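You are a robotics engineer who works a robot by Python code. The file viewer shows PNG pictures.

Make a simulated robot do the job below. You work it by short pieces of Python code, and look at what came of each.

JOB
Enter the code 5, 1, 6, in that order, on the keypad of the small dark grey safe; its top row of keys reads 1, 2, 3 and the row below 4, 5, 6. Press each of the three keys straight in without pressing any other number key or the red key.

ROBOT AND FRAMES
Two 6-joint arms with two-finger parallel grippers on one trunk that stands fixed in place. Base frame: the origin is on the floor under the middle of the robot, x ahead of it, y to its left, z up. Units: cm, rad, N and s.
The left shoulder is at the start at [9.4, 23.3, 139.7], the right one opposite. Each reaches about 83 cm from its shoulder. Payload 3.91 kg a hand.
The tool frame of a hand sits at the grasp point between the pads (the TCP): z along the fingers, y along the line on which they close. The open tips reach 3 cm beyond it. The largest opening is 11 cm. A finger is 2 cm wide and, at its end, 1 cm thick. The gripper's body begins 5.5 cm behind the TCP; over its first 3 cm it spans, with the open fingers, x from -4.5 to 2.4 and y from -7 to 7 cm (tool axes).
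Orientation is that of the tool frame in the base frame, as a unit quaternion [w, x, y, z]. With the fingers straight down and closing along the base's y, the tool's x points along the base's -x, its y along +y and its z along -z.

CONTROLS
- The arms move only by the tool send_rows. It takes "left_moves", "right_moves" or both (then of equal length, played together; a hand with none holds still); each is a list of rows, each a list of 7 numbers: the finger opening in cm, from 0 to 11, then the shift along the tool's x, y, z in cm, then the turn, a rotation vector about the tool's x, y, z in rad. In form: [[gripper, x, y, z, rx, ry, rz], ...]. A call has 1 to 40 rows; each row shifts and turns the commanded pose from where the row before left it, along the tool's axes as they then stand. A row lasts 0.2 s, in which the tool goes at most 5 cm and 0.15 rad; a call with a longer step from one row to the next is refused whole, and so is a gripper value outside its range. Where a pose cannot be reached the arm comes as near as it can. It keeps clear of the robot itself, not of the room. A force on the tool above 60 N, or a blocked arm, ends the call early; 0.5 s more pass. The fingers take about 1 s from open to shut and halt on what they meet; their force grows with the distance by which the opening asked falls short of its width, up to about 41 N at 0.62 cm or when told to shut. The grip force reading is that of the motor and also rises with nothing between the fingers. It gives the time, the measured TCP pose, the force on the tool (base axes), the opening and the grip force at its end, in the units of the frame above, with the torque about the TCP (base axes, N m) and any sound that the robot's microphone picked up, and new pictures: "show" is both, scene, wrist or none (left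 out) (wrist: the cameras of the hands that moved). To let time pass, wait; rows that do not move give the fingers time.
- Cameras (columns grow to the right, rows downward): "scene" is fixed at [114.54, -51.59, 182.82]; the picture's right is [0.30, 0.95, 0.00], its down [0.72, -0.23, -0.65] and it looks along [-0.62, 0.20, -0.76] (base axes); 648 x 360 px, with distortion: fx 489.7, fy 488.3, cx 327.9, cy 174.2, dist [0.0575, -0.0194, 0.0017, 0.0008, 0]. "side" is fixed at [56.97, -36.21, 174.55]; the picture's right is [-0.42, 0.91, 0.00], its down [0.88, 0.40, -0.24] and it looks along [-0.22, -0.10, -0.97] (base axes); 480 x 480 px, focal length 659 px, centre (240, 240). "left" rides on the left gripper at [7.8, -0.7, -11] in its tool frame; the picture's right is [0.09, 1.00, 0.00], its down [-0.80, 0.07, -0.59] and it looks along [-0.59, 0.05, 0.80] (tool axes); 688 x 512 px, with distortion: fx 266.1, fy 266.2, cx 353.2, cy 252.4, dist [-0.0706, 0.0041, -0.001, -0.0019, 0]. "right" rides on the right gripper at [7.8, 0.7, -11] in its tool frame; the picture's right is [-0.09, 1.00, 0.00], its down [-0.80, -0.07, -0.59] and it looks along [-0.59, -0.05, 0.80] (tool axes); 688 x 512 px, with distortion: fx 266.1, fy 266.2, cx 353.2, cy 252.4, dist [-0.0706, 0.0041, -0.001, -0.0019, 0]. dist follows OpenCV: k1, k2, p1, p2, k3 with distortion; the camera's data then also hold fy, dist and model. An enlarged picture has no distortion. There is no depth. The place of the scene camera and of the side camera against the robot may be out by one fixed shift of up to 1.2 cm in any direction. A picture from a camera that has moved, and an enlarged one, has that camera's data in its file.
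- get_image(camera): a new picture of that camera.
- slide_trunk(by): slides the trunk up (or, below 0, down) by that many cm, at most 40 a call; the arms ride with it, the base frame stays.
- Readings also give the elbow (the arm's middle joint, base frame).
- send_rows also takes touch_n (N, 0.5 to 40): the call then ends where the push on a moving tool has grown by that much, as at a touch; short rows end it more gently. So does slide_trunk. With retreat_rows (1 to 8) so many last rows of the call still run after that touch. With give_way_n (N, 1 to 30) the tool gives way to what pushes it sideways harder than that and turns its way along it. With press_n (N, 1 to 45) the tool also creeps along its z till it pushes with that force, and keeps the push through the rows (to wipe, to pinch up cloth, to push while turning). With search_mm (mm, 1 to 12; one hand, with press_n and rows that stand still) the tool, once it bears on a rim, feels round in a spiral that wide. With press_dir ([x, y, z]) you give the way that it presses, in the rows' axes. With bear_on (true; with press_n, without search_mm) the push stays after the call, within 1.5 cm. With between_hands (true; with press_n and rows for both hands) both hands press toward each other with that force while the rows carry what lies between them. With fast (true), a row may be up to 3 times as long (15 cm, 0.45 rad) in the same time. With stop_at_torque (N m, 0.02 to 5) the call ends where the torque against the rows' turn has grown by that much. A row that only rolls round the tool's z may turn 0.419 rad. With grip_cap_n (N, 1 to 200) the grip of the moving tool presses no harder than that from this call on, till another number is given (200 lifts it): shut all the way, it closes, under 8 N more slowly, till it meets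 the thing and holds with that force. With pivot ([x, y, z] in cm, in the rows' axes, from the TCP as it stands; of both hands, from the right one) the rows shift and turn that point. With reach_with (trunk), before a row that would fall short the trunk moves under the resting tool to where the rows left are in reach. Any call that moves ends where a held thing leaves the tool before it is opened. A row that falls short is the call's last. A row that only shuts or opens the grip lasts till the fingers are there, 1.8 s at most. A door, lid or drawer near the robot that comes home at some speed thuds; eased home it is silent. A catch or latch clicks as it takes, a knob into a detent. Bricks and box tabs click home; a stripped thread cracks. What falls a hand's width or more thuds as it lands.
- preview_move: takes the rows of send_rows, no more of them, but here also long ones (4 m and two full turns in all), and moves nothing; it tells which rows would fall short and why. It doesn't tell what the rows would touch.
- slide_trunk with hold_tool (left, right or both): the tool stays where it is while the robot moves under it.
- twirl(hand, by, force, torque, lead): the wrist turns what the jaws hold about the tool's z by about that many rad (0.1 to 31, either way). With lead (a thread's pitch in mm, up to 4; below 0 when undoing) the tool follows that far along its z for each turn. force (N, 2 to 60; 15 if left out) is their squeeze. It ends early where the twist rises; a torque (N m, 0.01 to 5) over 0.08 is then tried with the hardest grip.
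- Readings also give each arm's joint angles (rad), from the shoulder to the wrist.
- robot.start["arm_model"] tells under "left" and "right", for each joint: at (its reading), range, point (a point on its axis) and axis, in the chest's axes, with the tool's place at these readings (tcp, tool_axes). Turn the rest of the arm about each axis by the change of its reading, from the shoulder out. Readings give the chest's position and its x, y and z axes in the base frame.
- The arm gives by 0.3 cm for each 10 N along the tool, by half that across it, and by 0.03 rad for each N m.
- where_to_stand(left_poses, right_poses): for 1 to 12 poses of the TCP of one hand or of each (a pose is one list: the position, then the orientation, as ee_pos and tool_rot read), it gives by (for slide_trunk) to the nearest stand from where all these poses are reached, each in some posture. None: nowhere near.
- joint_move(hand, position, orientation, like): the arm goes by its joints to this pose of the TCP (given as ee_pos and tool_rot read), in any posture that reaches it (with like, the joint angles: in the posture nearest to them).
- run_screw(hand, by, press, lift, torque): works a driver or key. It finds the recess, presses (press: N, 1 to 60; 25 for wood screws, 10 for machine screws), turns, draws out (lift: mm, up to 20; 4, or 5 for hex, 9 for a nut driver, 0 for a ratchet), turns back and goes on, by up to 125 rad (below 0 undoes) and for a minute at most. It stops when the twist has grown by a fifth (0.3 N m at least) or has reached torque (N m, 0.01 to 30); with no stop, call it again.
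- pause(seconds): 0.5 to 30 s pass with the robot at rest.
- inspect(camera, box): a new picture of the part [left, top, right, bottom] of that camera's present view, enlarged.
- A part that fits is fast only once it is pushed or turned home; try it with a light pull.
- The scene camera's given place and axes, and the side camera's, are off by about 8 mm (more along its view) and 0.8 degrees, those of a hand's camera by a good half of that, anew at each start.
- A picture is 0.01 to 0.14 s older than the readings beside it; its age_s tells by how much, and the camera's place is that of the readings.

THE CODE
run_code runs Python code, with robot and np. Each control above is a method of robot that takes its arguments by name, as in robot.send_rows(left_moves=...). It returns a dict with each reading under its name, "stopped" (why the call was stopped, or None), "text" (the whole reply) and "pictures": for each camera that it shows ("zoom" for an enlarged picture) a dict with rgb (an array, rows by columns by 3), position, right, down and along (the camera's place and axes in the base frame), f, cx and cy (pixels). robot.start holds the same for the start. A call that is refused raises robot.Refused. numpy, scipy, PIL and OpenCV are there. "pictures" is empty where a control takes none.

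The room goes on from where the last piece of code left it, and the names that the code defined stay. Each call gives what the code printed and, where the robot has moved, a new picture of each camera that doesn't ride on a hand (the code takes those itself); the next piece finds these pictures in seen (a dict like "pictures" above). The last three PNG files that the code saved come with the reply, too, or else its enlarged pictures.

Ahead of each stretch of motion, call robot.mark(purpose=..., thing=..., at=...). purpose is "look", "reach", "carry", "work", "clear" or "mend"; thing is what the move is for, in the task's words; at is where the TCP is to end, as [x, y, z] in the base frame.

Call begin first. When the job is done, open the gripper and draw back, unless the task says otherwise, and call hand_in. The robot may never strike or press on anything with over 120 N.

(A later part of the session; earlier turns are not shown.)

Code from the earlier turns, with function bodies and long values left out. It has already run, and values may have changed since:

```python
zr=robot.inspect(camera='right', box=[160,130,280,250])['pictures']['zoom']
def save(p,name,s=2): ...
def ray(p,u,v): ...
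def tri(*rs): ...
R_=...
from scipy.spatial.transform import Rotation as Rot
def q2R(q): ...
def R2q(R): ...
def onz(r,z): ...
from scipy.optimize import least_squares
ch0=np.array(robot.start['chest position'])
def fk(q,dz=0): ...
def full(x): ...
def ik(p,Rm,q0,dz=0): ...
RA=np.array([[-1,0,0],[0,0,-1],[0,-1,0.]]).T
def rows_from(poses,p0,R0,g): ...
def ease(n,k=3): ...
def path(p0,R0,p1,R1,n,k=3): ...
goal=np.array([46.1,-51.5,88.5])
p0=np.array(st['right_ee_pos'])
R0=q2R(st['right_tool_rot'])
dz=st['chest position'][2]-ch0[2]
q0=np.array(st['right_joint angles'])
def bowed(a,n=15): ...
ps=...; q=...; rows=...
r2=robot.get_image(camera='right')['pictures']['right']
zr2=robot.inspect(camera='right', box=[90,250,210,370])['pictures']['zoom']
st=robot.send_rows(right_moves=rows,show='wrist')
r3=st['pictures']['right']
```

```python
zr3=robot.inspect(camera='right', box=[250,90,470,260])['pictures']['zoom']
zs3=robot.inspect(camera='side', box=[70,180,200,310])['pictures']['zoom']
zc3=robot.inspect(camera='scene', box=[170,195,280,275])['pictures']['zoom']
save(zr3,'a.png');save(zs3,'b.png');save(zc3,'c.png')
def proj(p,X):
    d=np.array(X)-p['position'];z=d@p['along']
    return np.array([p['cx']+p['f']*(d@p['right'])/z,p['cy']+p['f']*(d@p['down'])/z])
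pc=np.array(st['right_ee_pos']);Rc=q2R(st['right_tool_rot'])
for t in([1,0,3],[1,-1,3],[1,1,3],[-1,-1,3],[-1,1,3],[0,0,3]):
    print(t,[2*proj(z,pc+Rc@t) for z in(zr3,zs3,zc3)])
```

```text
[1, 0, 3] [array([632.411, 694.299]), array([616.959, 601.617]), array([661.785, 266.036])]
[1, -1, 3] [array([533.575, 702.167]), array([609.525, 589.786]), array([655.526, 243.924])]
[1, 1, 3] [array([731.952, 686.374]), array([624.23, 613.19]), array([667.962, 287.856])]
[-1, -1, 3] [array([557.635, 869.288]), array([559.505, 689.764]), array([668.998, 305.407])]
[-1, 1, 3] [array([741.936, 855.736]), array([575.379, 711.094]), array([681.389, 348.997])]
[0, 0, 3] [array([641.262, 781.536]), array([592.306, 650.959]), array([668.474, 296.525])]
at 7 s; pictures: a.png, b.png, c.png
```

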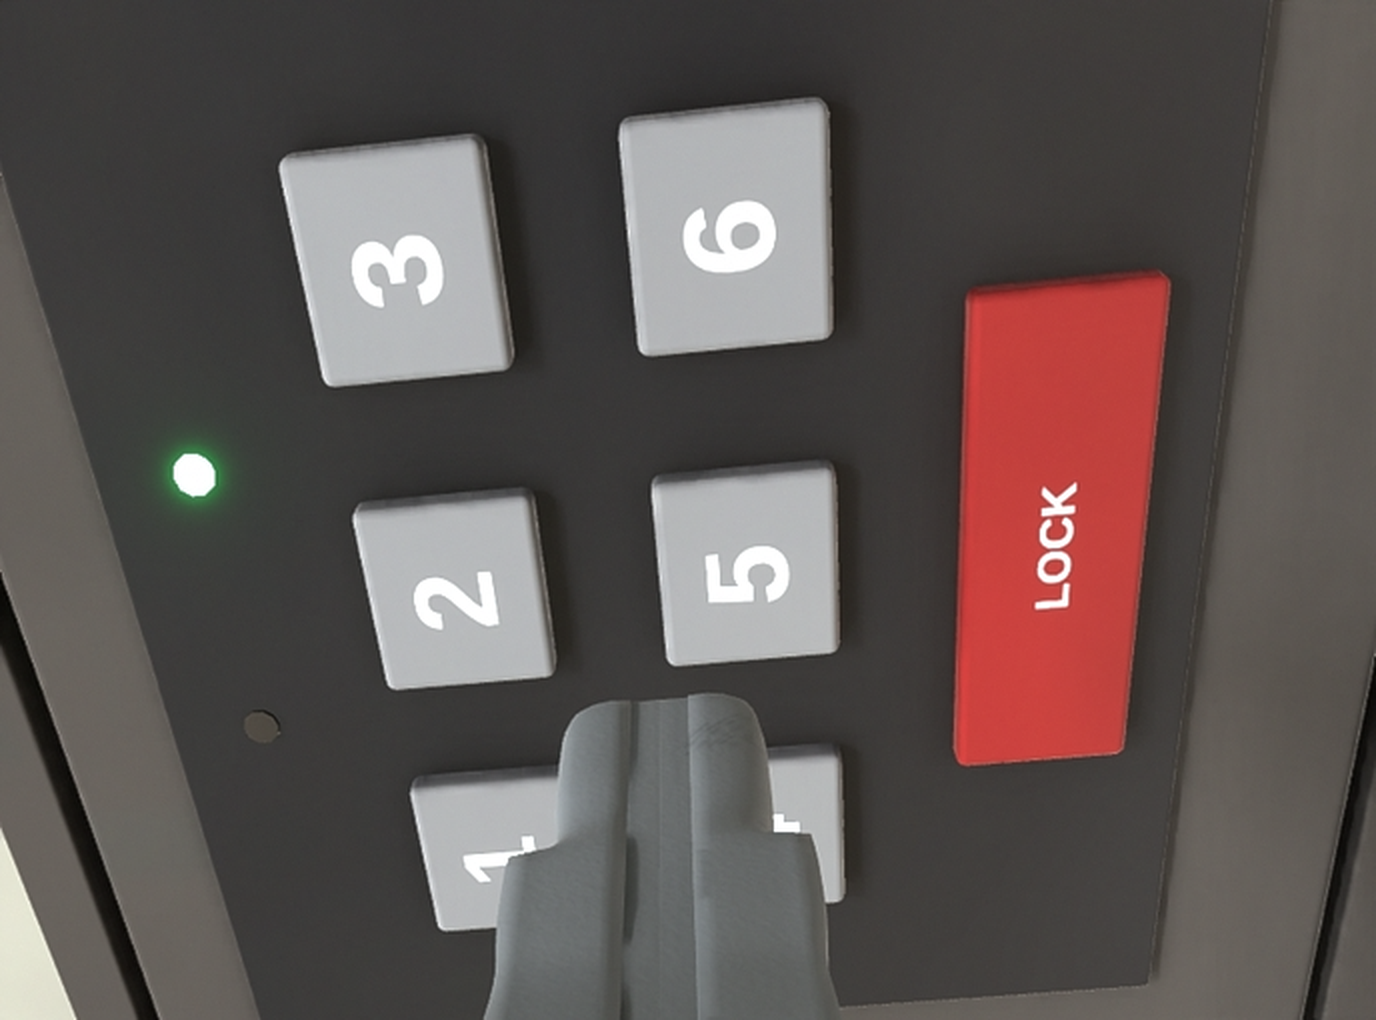

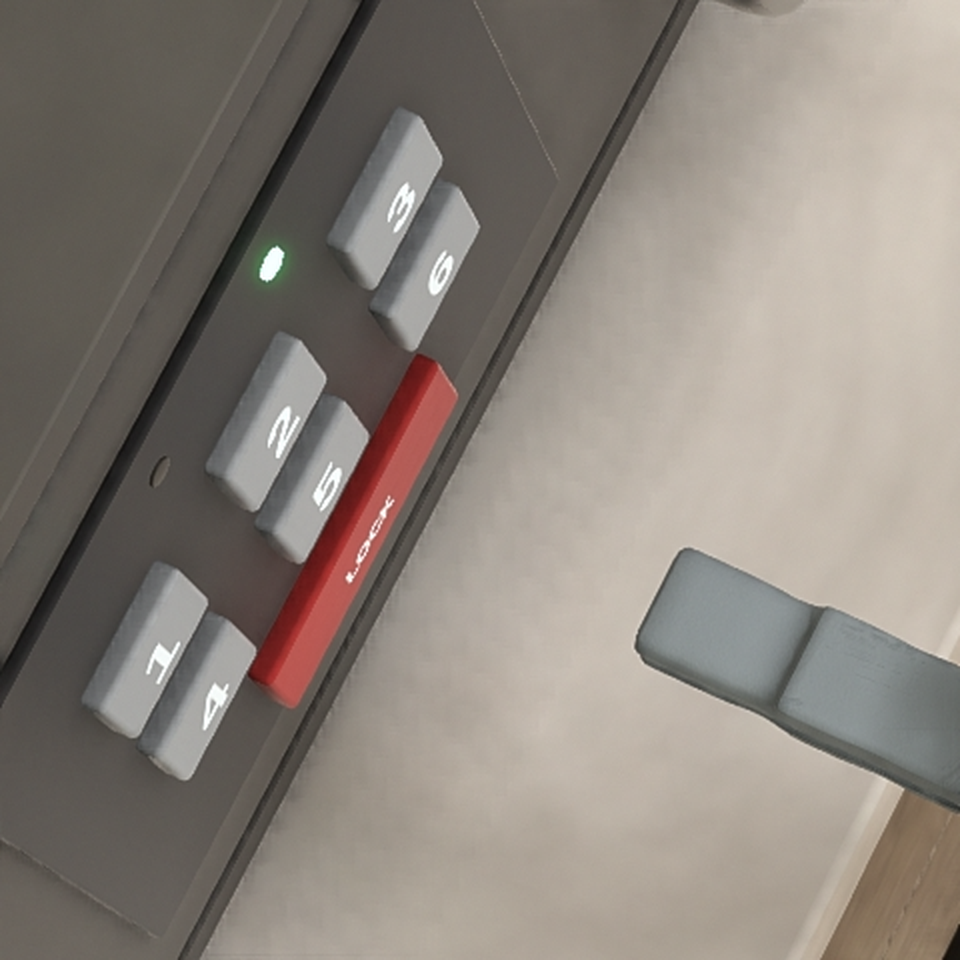

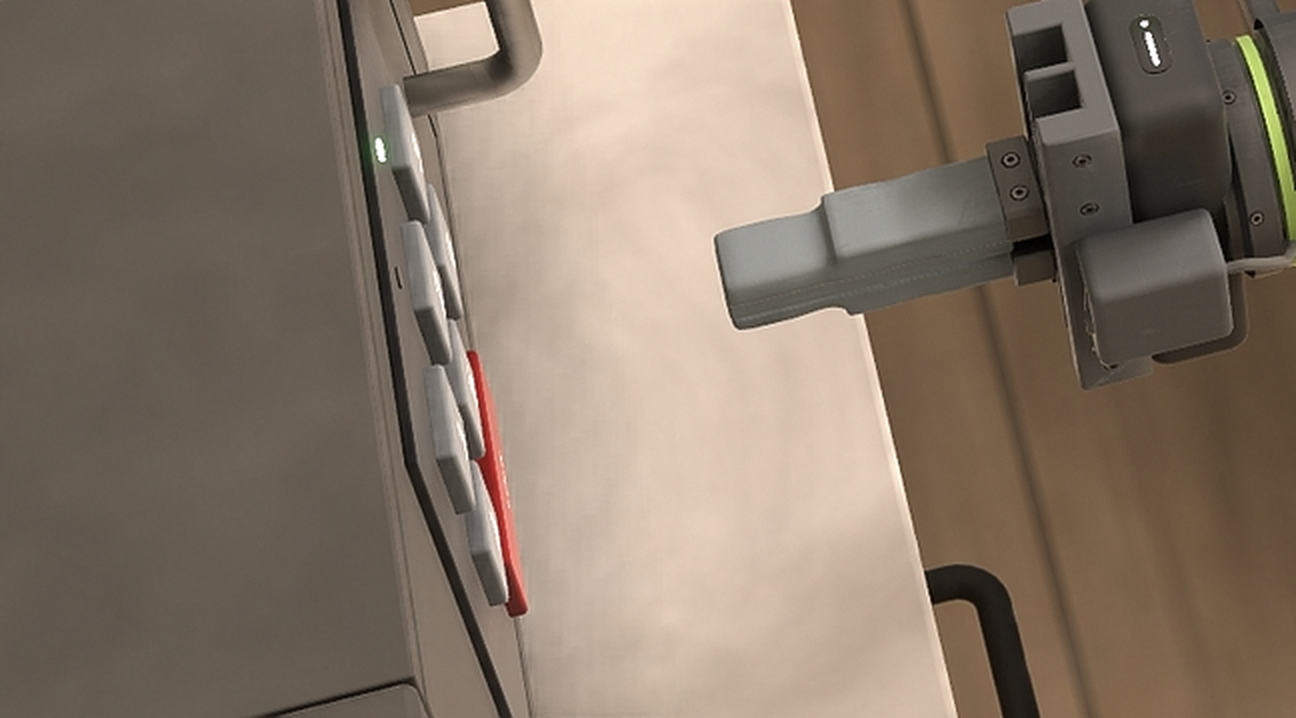

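```python
R2_={'3':(127,548),'6':(562,156),'2':(525,895),'lock':(1060,209)}
R3_={'3':(398,269),'6':(729,236),'2':(456,598),'5':(748,574),'led':(194,474),'led2':(262,726),'lock':(1056,546)}
S3_={'3':(401,207),'6':(440,274),'2':(282,431),'5':(327,489),'1':(161,663),'4':(214,707),'led':(271,263),'led2':(161,472),'lock':(370,540)}
C3_={'led':(381,150),'3':(416,155),'2':(439,295),'1':(462,443),'lock':(505,483)}
tipobs=[('h',zr3,[1,0,3],(660,698)),('s',zs3,[1,-0.8,3],(684,545)),('s',zs3,[-1,-0.8,3],(633,645)),('c',zc3,[1,-0.8,3],(713,232)),('c',zc3,[-1,0.8,3],(735,331))]
views=[('h',zr,R_),('h',zr2,R2_),('h',zr3,R3_),('s',zs3,S3_),('c',zc3,C3_)]
def adj(p,e):
    M=np.array([p['right'],p['down'],p['along']]).T
    M2=M@Rot.from_rotvec(e[3:]).as_matrix()
    return dict(p,position=p['position']+M@e[:3],right=M2[:,0],down=M2[:,1],along=M2[:,2])
def model(x):
    c=x[:3];u=np.array([np.cos(x[3]),np.sin(x[3]),0]);n=np.array([-u[1],u[0],0]);w=np.array([0,0,1.])
    K={'5':c,'4':c+u*x[4],'6':c-u*x[4]}
    for a,b in('25','14','36'):K[a]=K[b]+w*x[5]
    K['lock']=c-w*x[6];K['led']=c-u*x[7]+w*x[8]-n*x[9];K['led2']=c+u*x[7]+w*x[8]-n*x[9]
    return K
def res(x):
    K=model(x);E={'h':x[10:16],'s':x[16:22],'c':x[22:28]};o=[]
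    for c,p,ob in views:
        pa=adj(p,E[c])
        for k,uv in ob.items(): o+=list((2*proj(pa,K[k])-uv)/4)
    for c,p,t,uv in tipobs: o+=list((2*proj(adj(p,E[c]),pc+Rc@t)-uv)/5)
    o+=list(E['h'][:3]/0.3)+list(E['h'][3:]/0.007)
    for c in'sc':o+=list(E[c][:3]/0.9)+list(E[c][3:]/0.012)
    return np.array(o)
s=least_squares(res,np.r_[46,-60,88,0,4.4,4,4,2.2,7.5,0.5,np.zeros(18)])
print(s.x, np.sqrt(np.mean(s.fun**2)), np.sqrt(np.diag(np.linalg.inv(s.jac.T@s.jac)))[:6])
K=model(s.x);print(K);print(s.fun)
```

```text
Traceback (most recent call last):
  File "code10", line 27, in <module>
    s=least_squares(res,np.r_[46,-60,88,0,4.4,4,4,2.2,7.5,0.5,np.zeros(18)])
  File "code10", line 22, in res
    for k,uv in ob.items(): o+=list((2*proj(pa,K[k])-uv)/4)
                                               ~^^^
KeyError: 'ptr'
at 7 s; pictures: none, as the robot has not moved
```

```python
R_.pop('ptr');R_.pop('pbr')
s=least_squares(res,np.r_[46,-60,88,0,4.4,4,4,2.2,7.5,0.5,np.zeros(18)])
print(s.x, np.sqrt(np.mean(s.fun**2)), np.sqrt(np.diag(np.linalg.inv(s.jac.T@s.jac)))[:6])
K=model(s.x);print(K);print(s.fun)
```

```text
[ 46.383 -61.264  87.269  -0.001   4.527   4.309   4.441   2.01    7.899
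   0.465  -0.001   0.317  -0.736   0.011  -0.018   0.005  -0.955   0.581
  -0.064  -0.003  -0.004  -0.001  -0.443   0.151  -0.058  -0.001  -0.009
   0.001] 0.6558983064160909 [0.051 0.055 0.049 0.006 0.027 0.035]
{'5': array([ 46.383, -61.264,  87.269]), '4': array([ 50.909, -61.27 ,  87.269]), '6': array([ 41.856, -61.258,  87.269]), '2': array([ 46.383, -61.264,  91.577]), '1': array([ 50.909, -61.27 ,  91.577]), '3': array([ 41.856, -61.258,  91.577]), 'lock': array([ 46.383, -61.264,  82.828]), 'led': array([ 44.372, -61.726,  95.167]), 'led2': array([ 48.391, -61.731,  95.167])}
[-0.761 -1.17  -0.016 -0.553 -0.961 -0.487  0.05  -1.159 -0.379 -0.446
  0.436  0.092  0.426 -0.97   0.272  0.698 -0.931  1.041  1.119  0.983
  0.367  0.906 -0.378  0.18   0.693  0.493  0.23  -0.377 -0.087  1.249
  0.041  0.668 -0.031 -0.645 -0.228 -0.122  0.082 -0.285  0.02   0.025
  0.316 -0.327  0.085 -0.529 -0.068  0.066 -0.043  0.294 -0.323  0.412
  0.391  0.188 -0.409  0.412 -0.247 -0.172 -0.126 -0.202  0.306 -0.392
  0.012 -0.413 -0.082 -0.728 -0.3    0.242 -0.017  0.127  0.123  0.784
  0.397  0.202 -0.004  1.056 -2.454  1.567 -2.615  0.719 -1.061  0.646
 -0.071 -0.222 -0.3   -0.059 -0.493  0.168 -0.065 -0.115 -0.709  0.044]
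at 7 s; pictures: none, as the robot has not moved
```

```python
def front(k,gap): return K[k]+np.array([0,3+gap,0])
def cur(st): return np.array(st['right_ee_pos']),q2R(st['right_tool_rot'])
pc,Rc=cur(st); tgt=front('5',1.5)
rv=Rot.from_matrix(Rc.T@RA).as_rotvec()
ps=[]
for s_ in ease(5,2):
    sl=1-(1-s_)**2
    ps.append((pc+(tgt-pc)*[sl,s_,sl],Rc@Rot.from_rotvec(rv*s_).as_matrix()))
robot.mark(purpose='reach',thing='key 5 of the safe keypad',at=tgt.tolist())
st=robot.send_rows(right_moves=rows_from(ps,pc,Rc,0),show='wrist')
print(tgt,st['text'])
def look():
    a=robot.inspect(camera='right', box=[230,100,490,295])['pictures']['zoom']
    b=robot.inspect(camera='side', box=[70,180,200,310])['pictures']['zoom']
    c=robot.inspect(camera='scene', box=[170,195,280,275])['pictures']['zoom']
    save(a,'a.png',1);save(b,'b.png');save(c,'c.png');return a,b,c
a,b,c=look()
print({k:proj(adj(a,s.x[10:16]),K[k]) for k in K})
```

```text
[ 46.383 -56.764  87.269] time_s: 8.4
left_ee_pos: [59.87, -3.99, 84.3]
left_tool_rot: [-0.001, 0.001, 1.0, 0.001]
left_force: [0.3, 0.1, -0.1]
left_wrist_torque: [0.0, -0.01, 0.01]
left_finger_gap: 10.98
left_gripper_force: 0.1
left_joint angles: [0.899, -0.34, 0.0, 0.866, -0.133, -1.733, 0.433]
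left_elbow: [33.32, 8.51, 100.97]
right_ee_pos: [46.42, -56.69, 87.31]
right_tool_rot: [-0.001, -0.001, -0.704, 0.71]
right_force: [0.3, 0.0, -0.4]
right_wrist_torque: [0.02, 0.0, 0.02]
right_finger_gap: 0.01
right_gripper_force: 27.5
right_joint angles: [0.195, 0.374, 0.0, 1.358, -1.211, -1.543, 0.016]
right_elbow: [17.05, -35.96, 89.47]
right joints allow a turn about the tool's z of: [2.967, -2.967]
trunk travel left (down, up): [-70.6, 23.4]
chest position: [0.48, -0.28, 121.05]
chest axes: [[1.0, 0.0, -0.0042], [0.0, 1.0, 0.0019], [0.0042, -0.0019, 1.0]]
{'5': array([337.125, 286.81 ]), '4': array([350.969, 419.706]), '6': array([318.532, 108.319]), '2': array([180.57, 300.52]), '1': array([213.862, 429.543]), '3': array([136.102, 128.188]), 'lock': array([504.796, 272.127]), 'led': array([ 34.884, 236.549]), 'led2': array([ 82.526, 363.1  ])}
at 8 s; pictures: scene, side, a.png, b.png, c.png
```

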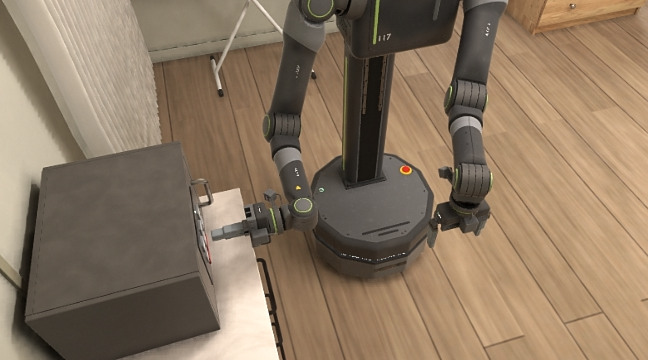

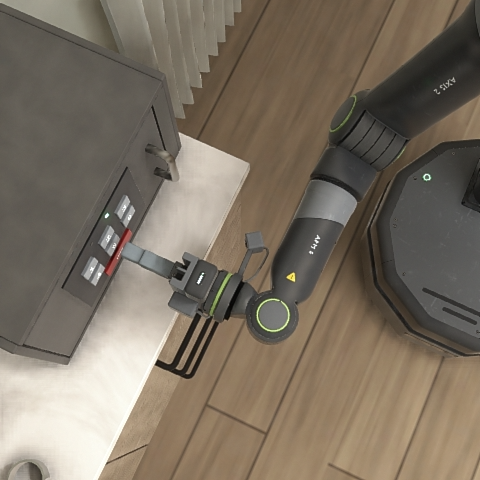

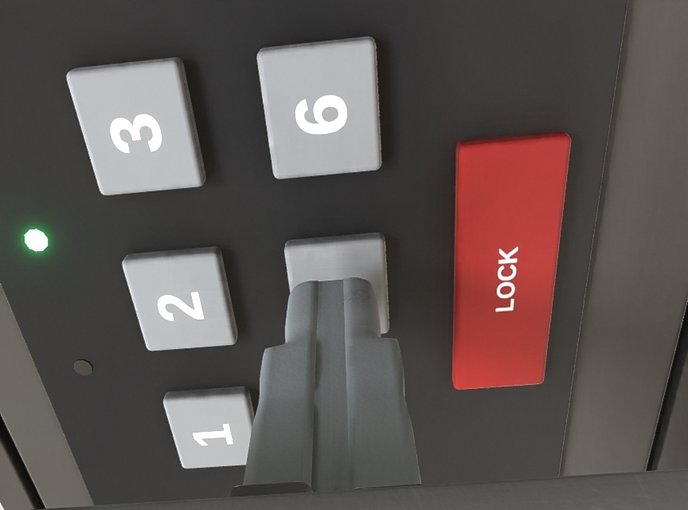

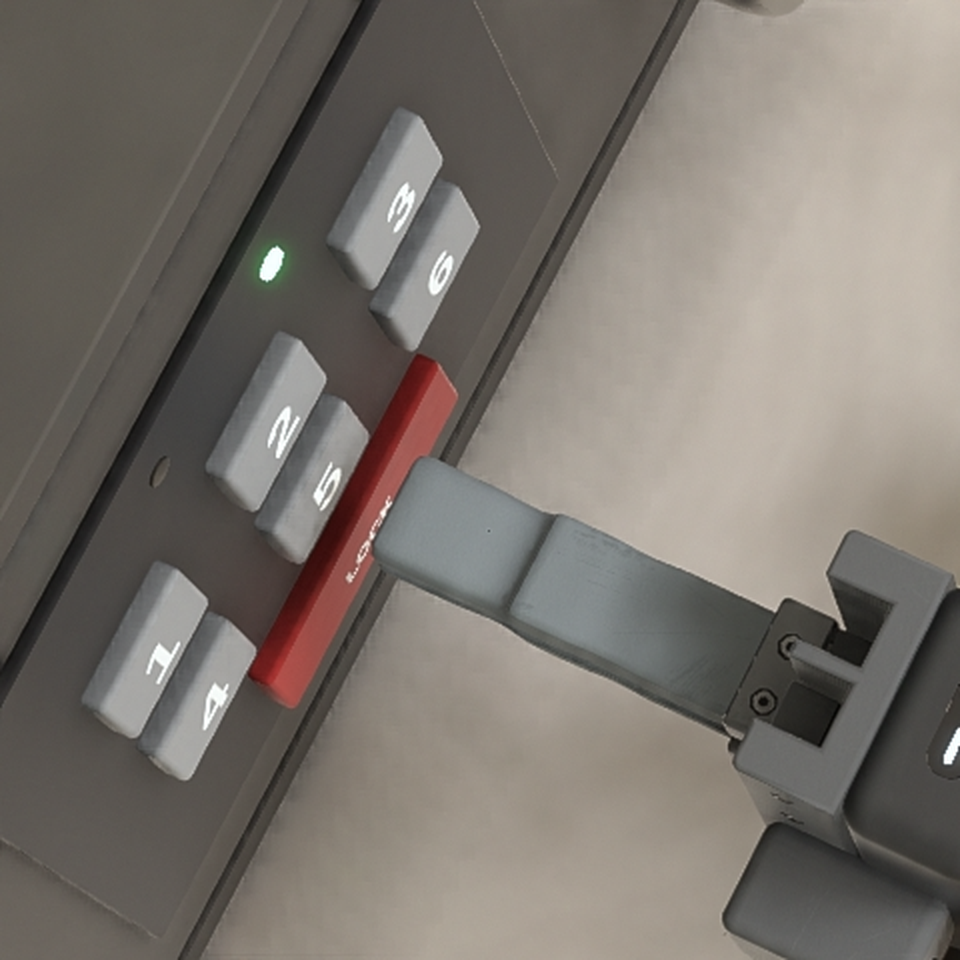

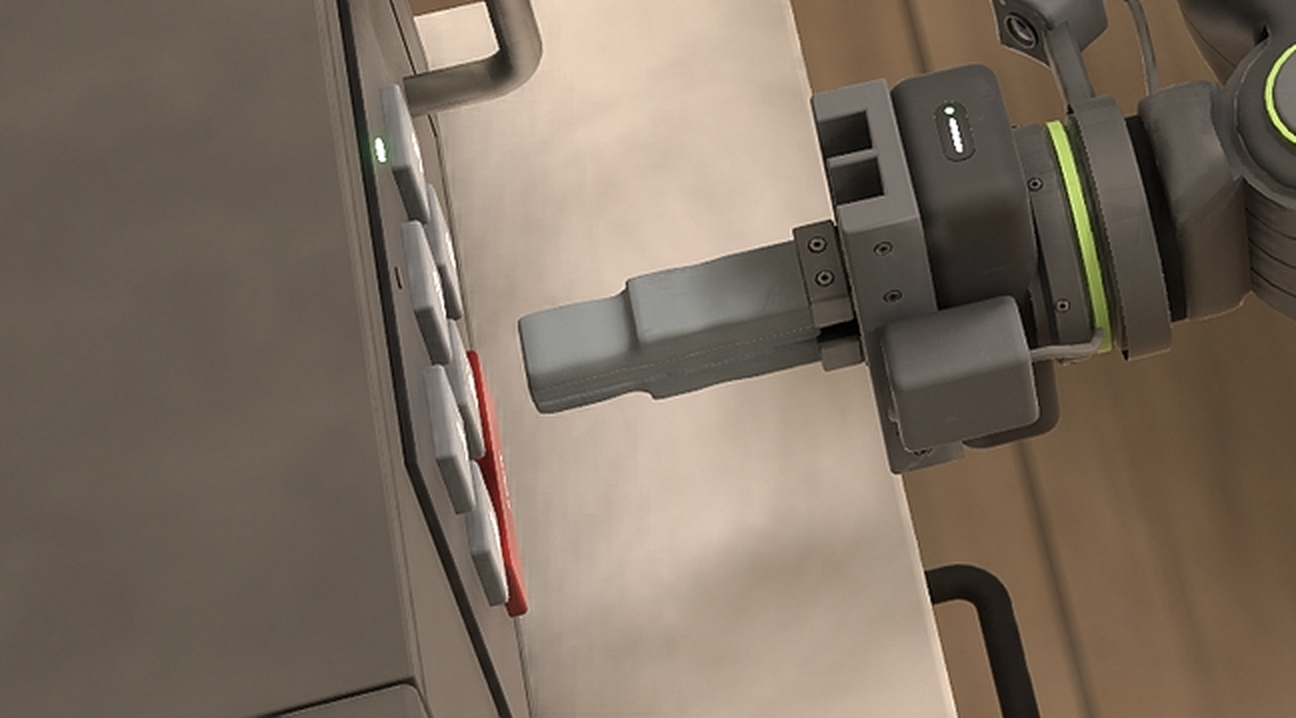

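```python
def press(k):
    robot.mark(purpose='work',thing='key %s of the safe keypad'%k,at=front(k,-0.4).tolist())
    rows=[[0,0,0,d,0,0,0] for d in[0.4,0.4,0.3]+[0.2]*9]+[[0,0,0,-1.0,0,0,0]]*2
    return robot.send_rows(right_moves=rows,touch_n=7,retreat_rows=2,show='wrist')
st=press('5');print(st['text'])
a,b,c=look()
```

```text
time_s: 11.7
left_ee_pos: [59.84, -3.96, 84.31]
left_tool_rot: [-0.001, 0.0, 1.0, 0.001]
left_force: [-0.8, 0.4, 0.1]
left_wrist_torque: [0.04, 0.01, 0.01]
left_finger_gap: 10.98
left_gripper_force: 0.1
left_joint angles: [0.897, -0.34, 0.0, 0.867, -0.134, -1.733, 0.433]
left_elbow: [33.31, 8.69, 100.64]
right_ee_pos: [46.33, -56.63, 87.17]
right_tool_rot: [-0.001, -0.001, -0.704, 0.71]
right_force: [0.1, 0.1, -0.3]
right_wrist_torque: [0.0, 0.03, -0.02]
right_finger_gap: 0.01
right_gripper_force: 28.5
right_joint angles: [0.197, 0.372, 0.0, 1.354, -1.211, -1.541, 0.017]
right_elbow: [17.05, -35.96, 89.47]
right joints allow a turn about the tool's z of: [2.967, -2.967]
a touch in row 10; it went on from row 13
trunk travel left (down, up): [-70.5, 23.5]
chest position: [0.47, -0.25, 121.05]
chest axes: [[1.0, -0.0001, -0.004], [0.0002, 1.0, 0.0017], [0.004, -0.0017, 1.0]]
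heard: click
at 12 s; pictures: scene, side, a.png, b.png, c.png
```

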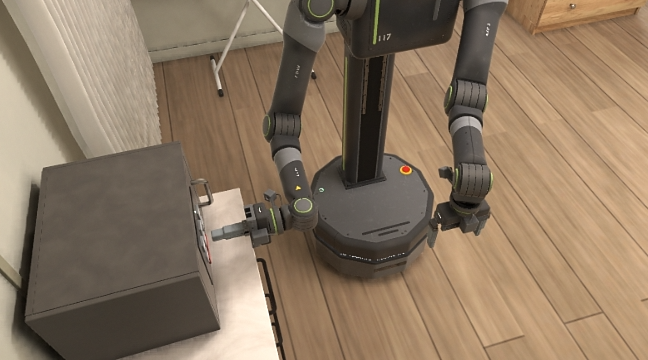

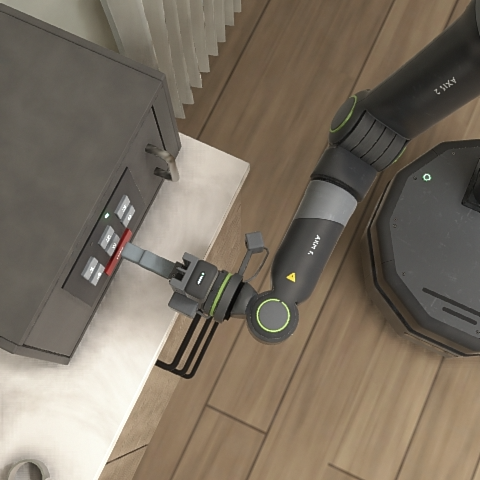

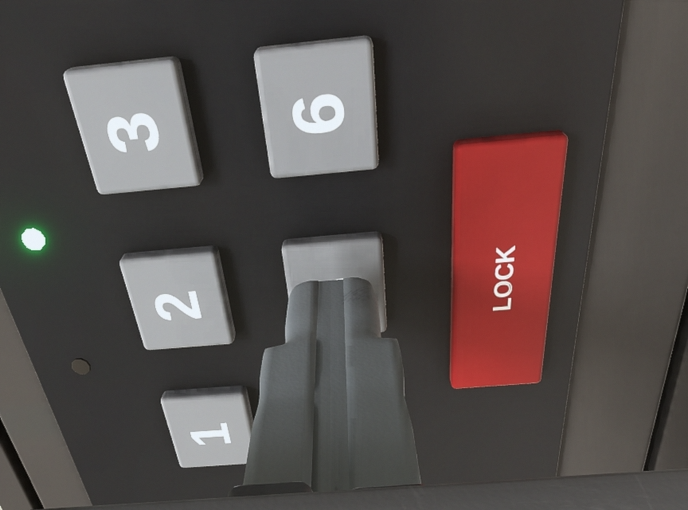

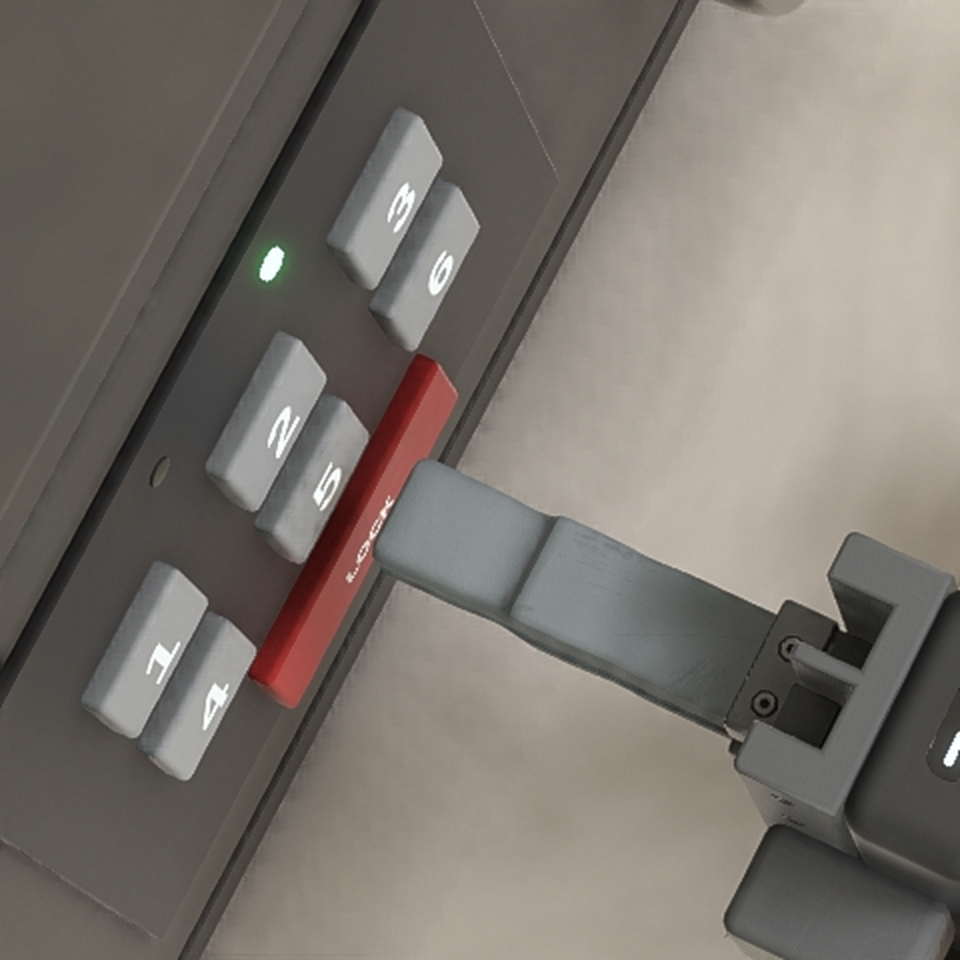

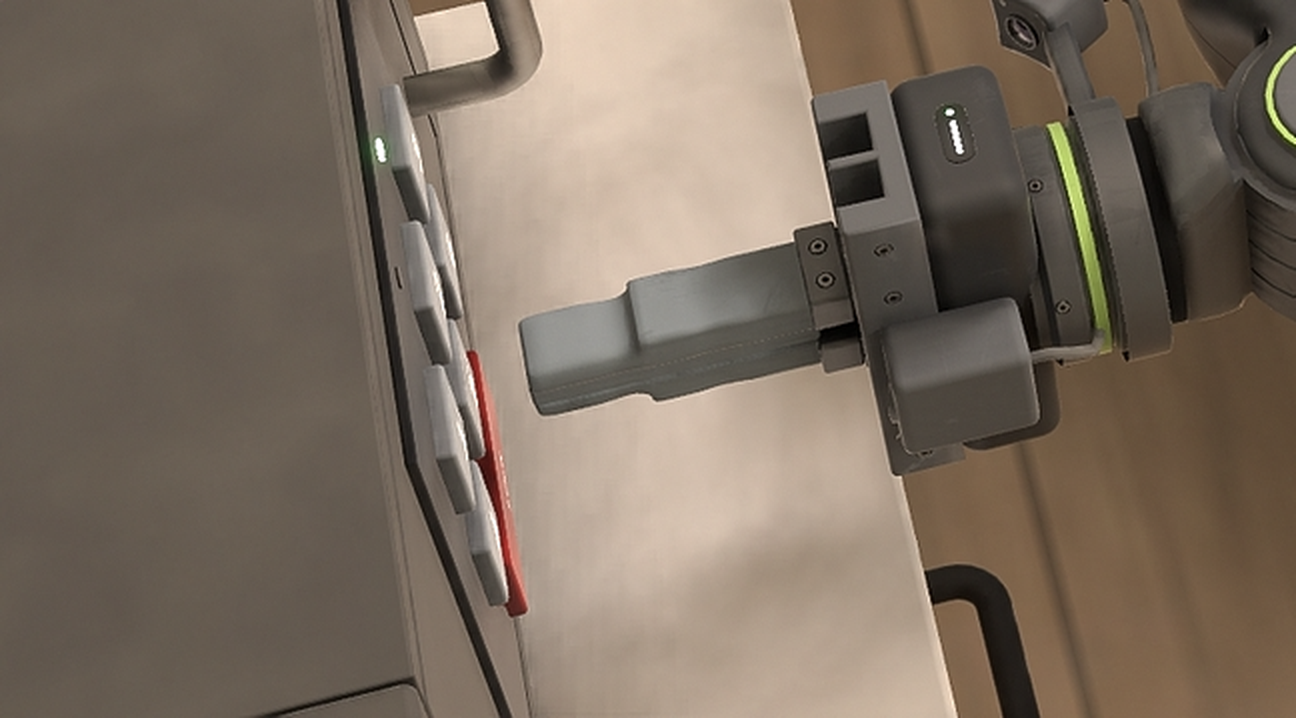

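```python
def goto(k,n):
    pc,Rc=cur(st); tgt=front(k,1.5)
    robot.mark(purpose='reach',thing='key %s of the safe keypad'%k,at=tgt.tolist())
    o=robot.send_rows(right_moves=rows_from(path(pc,Rc,tgt,Rc,n,2),pc,Rc,0),show='wrist')
    err=np.array(o['right_ee_pos'])-tgt
    print(k,'err',err,o['stopped'],o['right_force'],'heard' in o['text'])
    return o,np.linalg.norm(err)
st,e=goto('1',4)
a,b,c=look()
if e<0.35 and not st['stopped']:
    st=press('1');print(st['text'])
```

```text
1 err [0.161 0.06  0.193] None [-0.2, 0.5, 0.6] False
time_s: 16.1
left_ee_pos: [59.84, -3.97, 84.3]
left_tool_rot: [-0.001, 0.001, 1.0, 0.001]
left_force: [0.1, 0.5, 0.1]
left_wrist_torque: [0.01, 0.01, -0.02]
left_finger_gap: 10.98
left_gripper_force: 0.0
left_joint angles: [0.897, -0.34, 0.0, 0.869, -0.134, -1.735, 0.433]
left_elbow: [33.33, 8.78, 100.71]
right_ee_pos: [50.95, -56.81, 91.73]
right_tool_rot: [-0.001, -0.001, -0.704, 0.71]
right_force: [0.5, 0.4, -0.4]
right_wrist_torque: [-0.03, 0.02, 0.02]
right_finger_gap: 0.01
right_gripper_force: 28.4
right_joint angles: [0.325, 0.396, 0.0, 1.323, -1.19, -1.553, -0.077]
right_elbow: [21.42, -36.13, 91.2]
right joints allow a turn about the tool's z of: [2.967, -2.793]
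a touch in row 10; it went on from row 13
trunk travel left (down, up): [-70.5, 23.5]
chest position: [0.5, -0.25, 121.05]
chest axes: [[1.0, -0.0003, -0.0043], [0.0003, 1.0, 0.0016], [0.0043, -0.0016, 1.0]]
heard: click
at 16 s; pictures: scene, side, a.png, b.png, c.png
```

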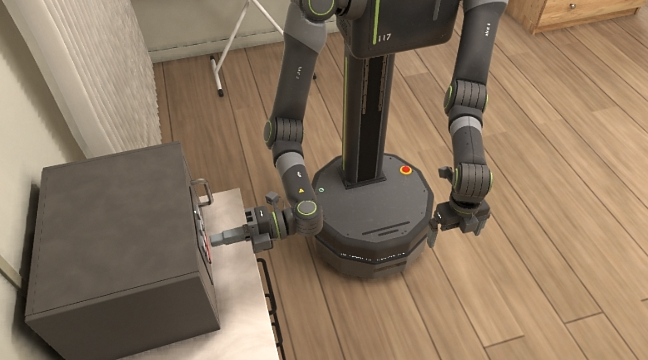

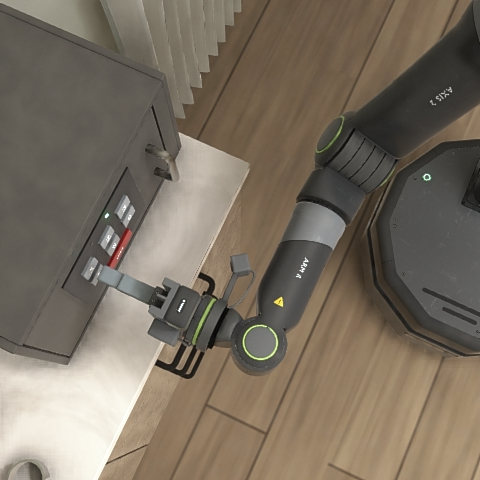

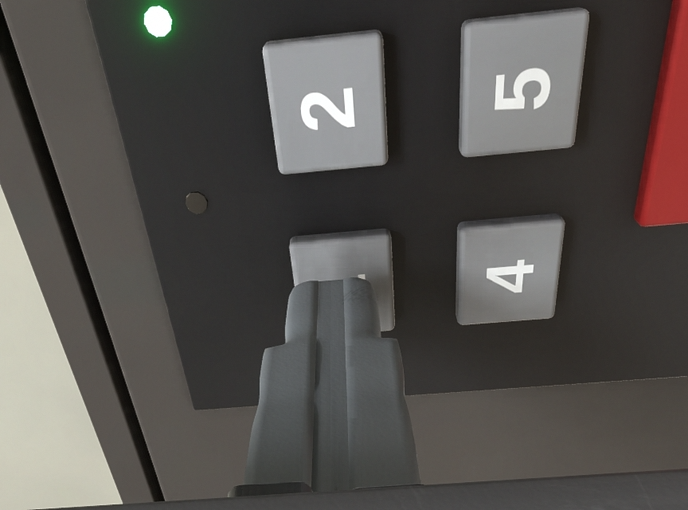

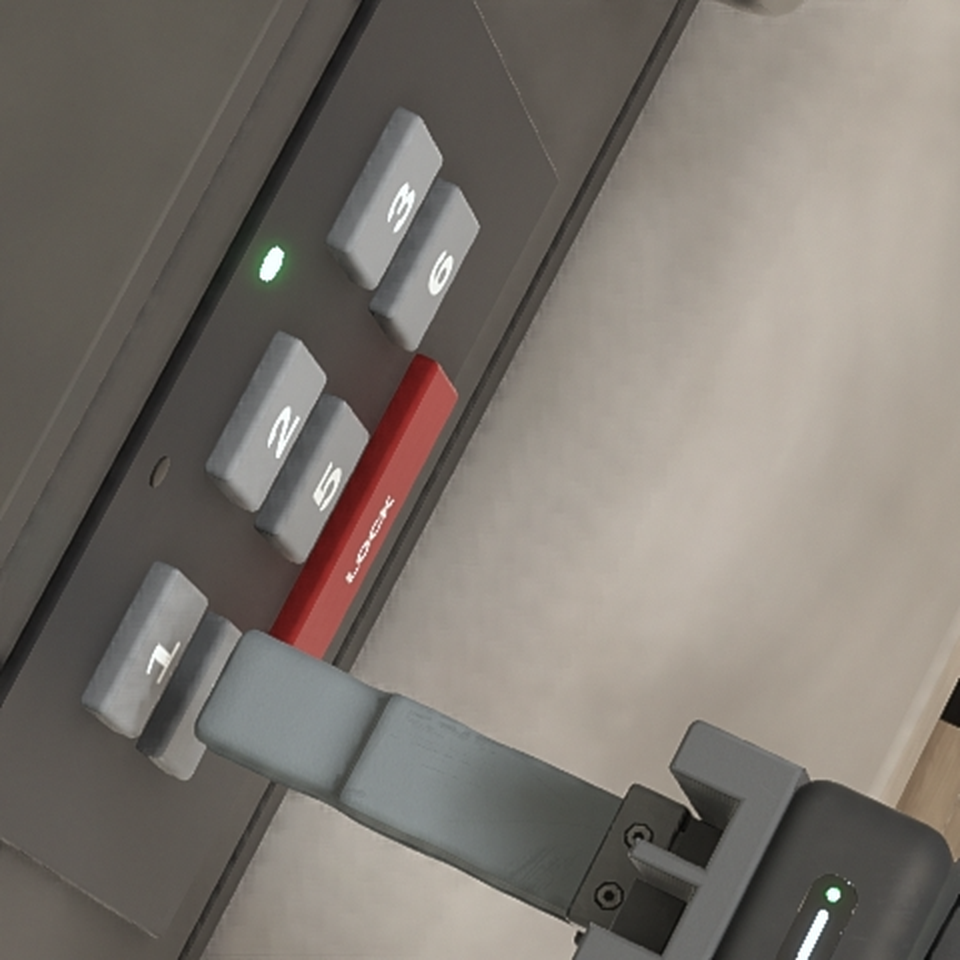

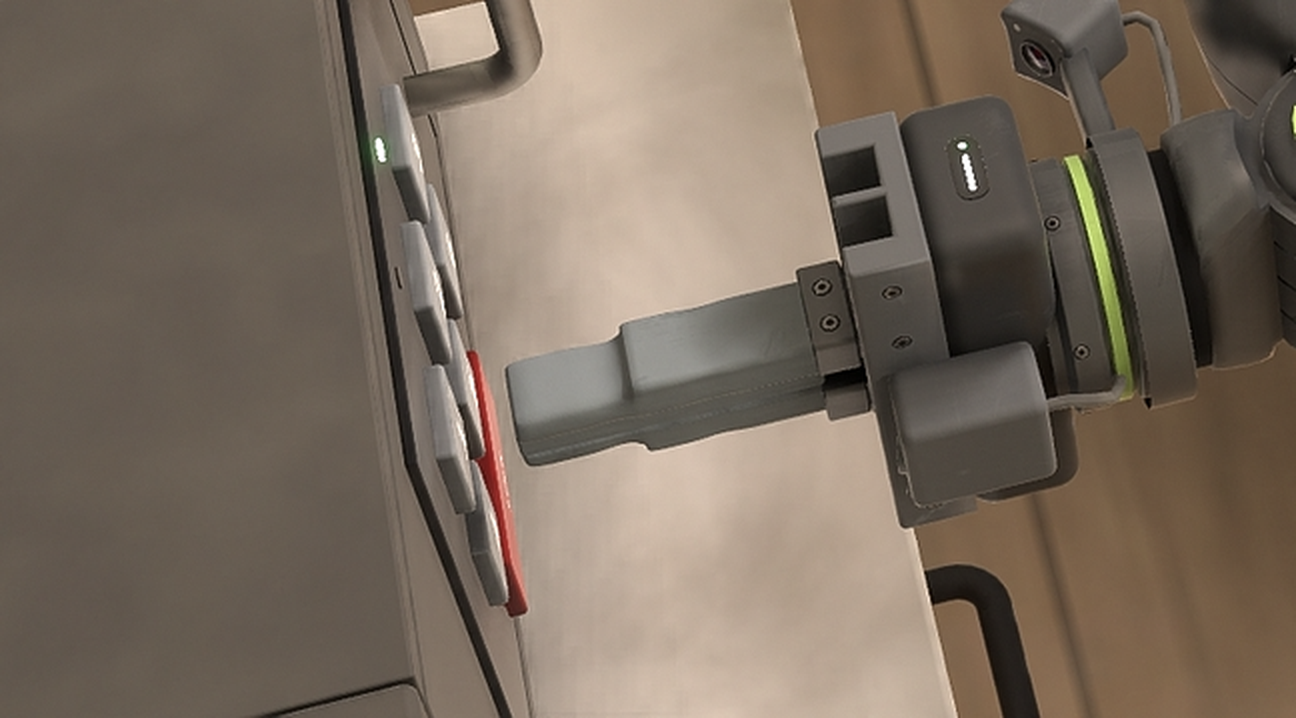

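```python
st,e=goto('6',5)
a,b,c=look()
if e<0.35 and not st['stopped']:
    st=press('6');print(st['text'])
    a,b,c=look()
```

```text
6 err [-0.026  0.058 -0.079] None [0.4, 0.5, -0.5] False
time_s: 20.8
left_ee_pos: [59.84, -3.96, 84.3]
left_tool_rot: [-0.001, 0.0, 1.0, 0.001]
left_force: [0.4, -0.2, 0.4]
left_wrist_torque: [0.01, 0.02, -0.01]
left_finger_gap: 10.98
left_gripper_force: 0.2
left_joint angles: [0.899, -0.34, 0.0, 0.866, -0.133, -1.733, 0.433]
left_elbow: [33.4, 8.74, 100.79]
right_ee_pos: [41.78, -56.68, 87.16]
right_tool_rot: [-0.001, -0.001, -0.704, 0.71]
right_force: [0.6, -0.4, 0.5]
right_wrist_torque: [-0.01, 0.03, 0.0]
right_finger_gap: 0.01
right_gripper_force: 28.1
right_joint angles: [0.068, 0.382, 0.0, 1.511, -1.199, -1.566, -0.003]
right_elbow: [12.5, -36.45, 88.83]
right joints allow a turn about the tool's z of: [2.967, -2.967]
a touch in row 10; it went on from row 13
trunk travel left (down, up): [-70.5, 23.5]
chest position: [0.45, -0.26, 121.05]
chest axes: [[1.0, -0.0002, -0.0039], [0.0002, 1.0, 0.0017], [0.0039, -0.0017, 1.0]]
heard: click
at 21 s; pictures: scene, side, a.png, b.png, c.png
```

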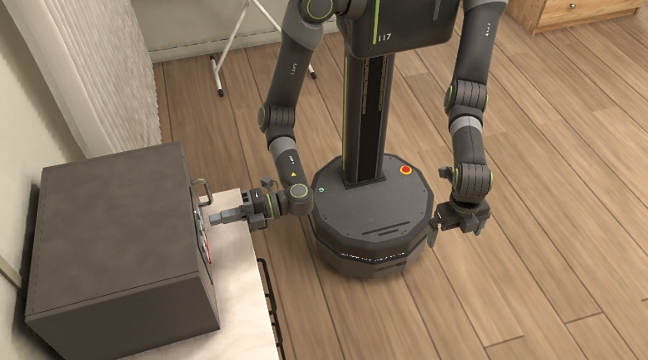

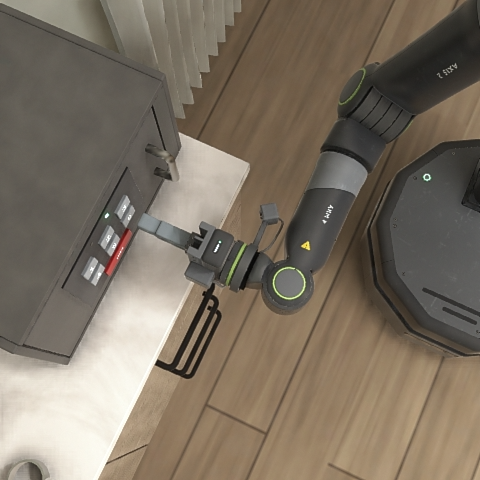

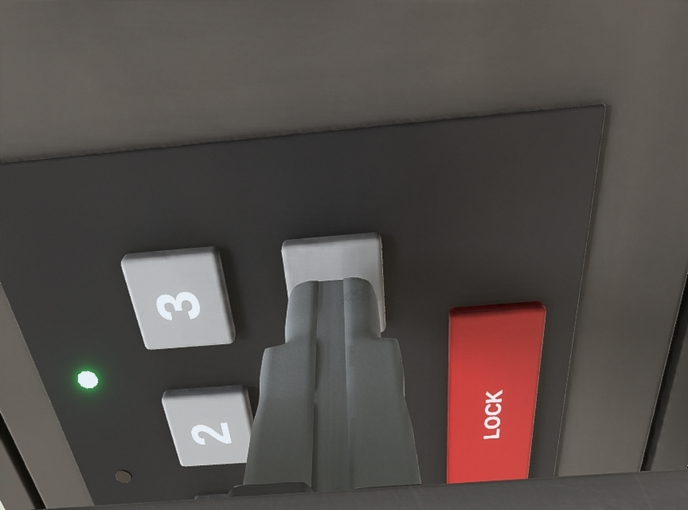

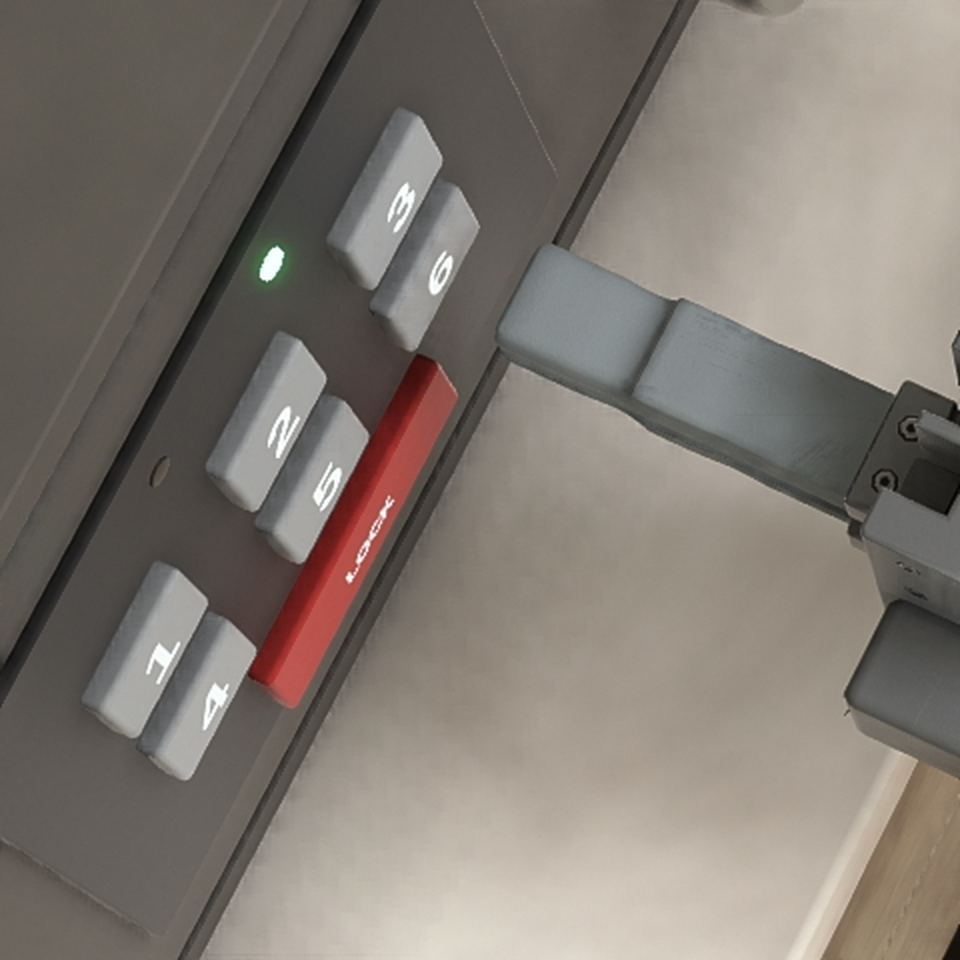

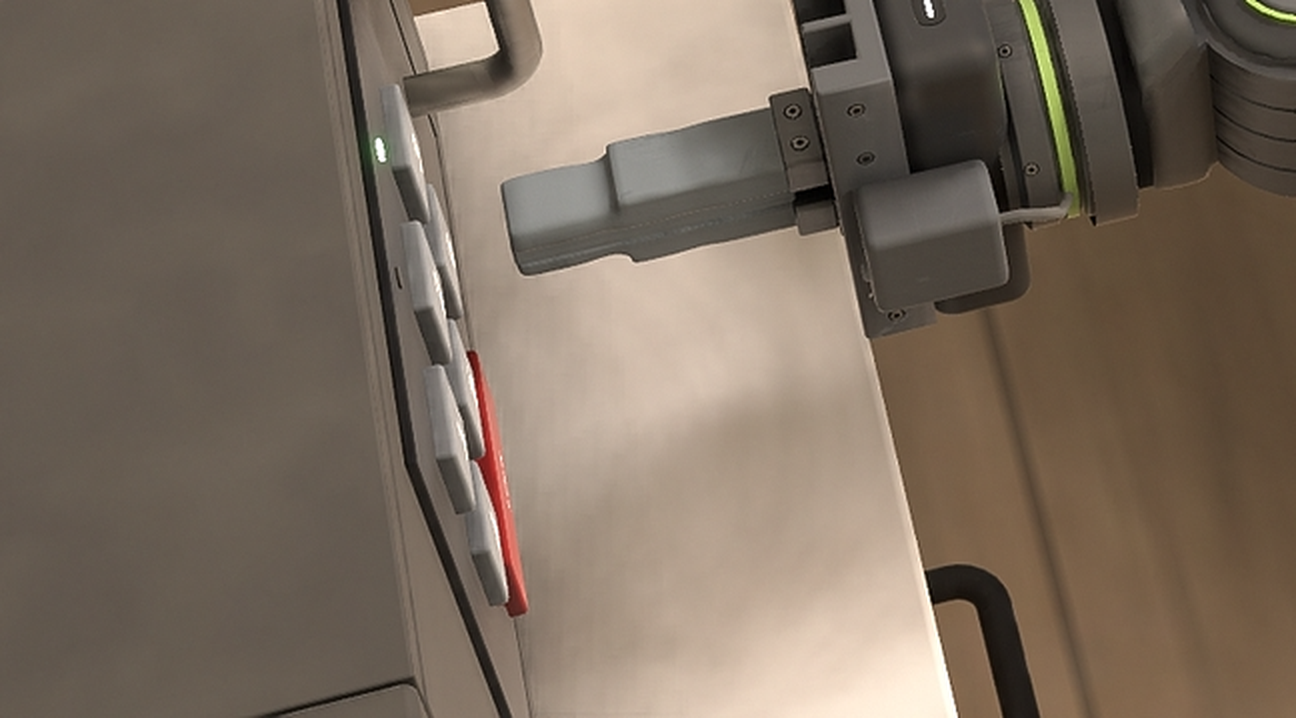

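```python
pc,Rc=cur(st); tgt=pc+[0,13,3]
rows=rows_from(path(pc,Rc,tgt,Rc,7,2),pc,Rc,11); rows[0][0]=0
pv=robot.preview_move(right_moves=rows)['text'];print(pv)
if 'every row is in reach' in pv:
    robot.mark(purpose='clear',thing='safe keypad',at=tgt.tolist())
    st=robot.send_rows(right_moves=rows,show='wrist');print(st['text'])
    save(st['pictures']['right'],'a.png',1)
```

```text
every row is in reach
time_s: 22.6
left_ee_pos: [59.83, -3.97, 84.29]
left_tool_rot: [-0.001, 0.001, 1.0, 0.001]
left_force: [-0.2, 0.1, 0.7]
left_wrist_torque: [-0.02, 0.02, 0.0]
left_finger_gap: 10.98
left_gripper_force: 0.1
left_joint angles: [0.901, -0.34, 0.0, 0.862, -0.134, -1.731, 0.435]
left_elbow: [33.24, 8.46, 100.82]
right_ee_pos: [41.7, -43.73, 90.11]
right_tool_rot: [0.001, -0.003, -0.706, 0.709]
right_force: [0.4, 0.6, -0.3]
right_wrist_torque: [-0.05, -0.01, 0.03]
right_finger_gap: 11.02
right_gripper_force: 0.0
right_joint angles: [0.077, 0.052, 0.0, 1.702, -1.529, -1.6, -0.197]
right_elbow: [12.65, -25.18, 86.31]
right joints allow a turn about the tool's z of: [3.142, -2.793]
trunk travel left (down, up): [-70.5, 23.5]
chest position: [0.49, -0.1, 121.02]
chest axes: [[1.0, 0.0, -0.0038], [0.0, 1.0, 0.0011], [0.0038, -0.0011, 1.0]]
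at 23 s; pictures: scene, side, a.png
```

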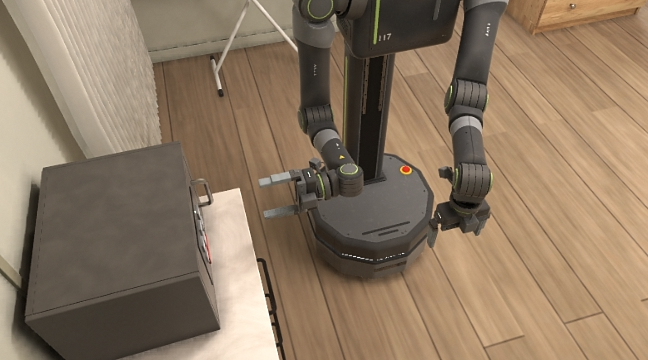

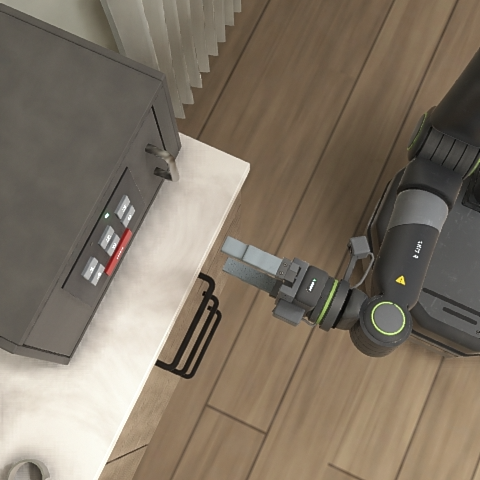

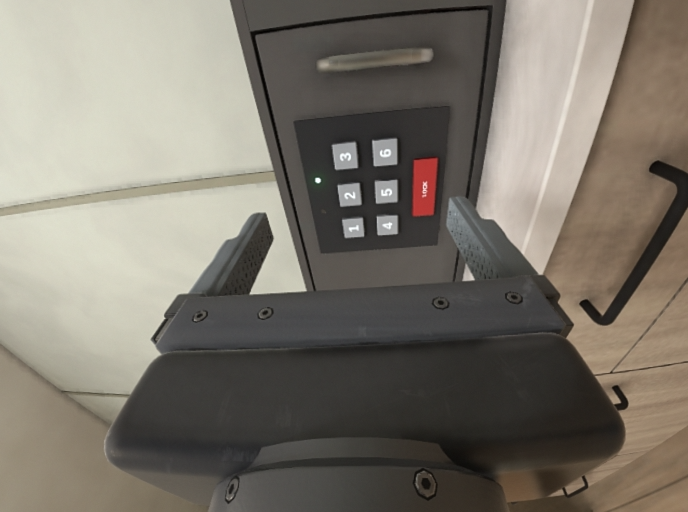

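Request:
hand_in()

```text
Handed in.
```

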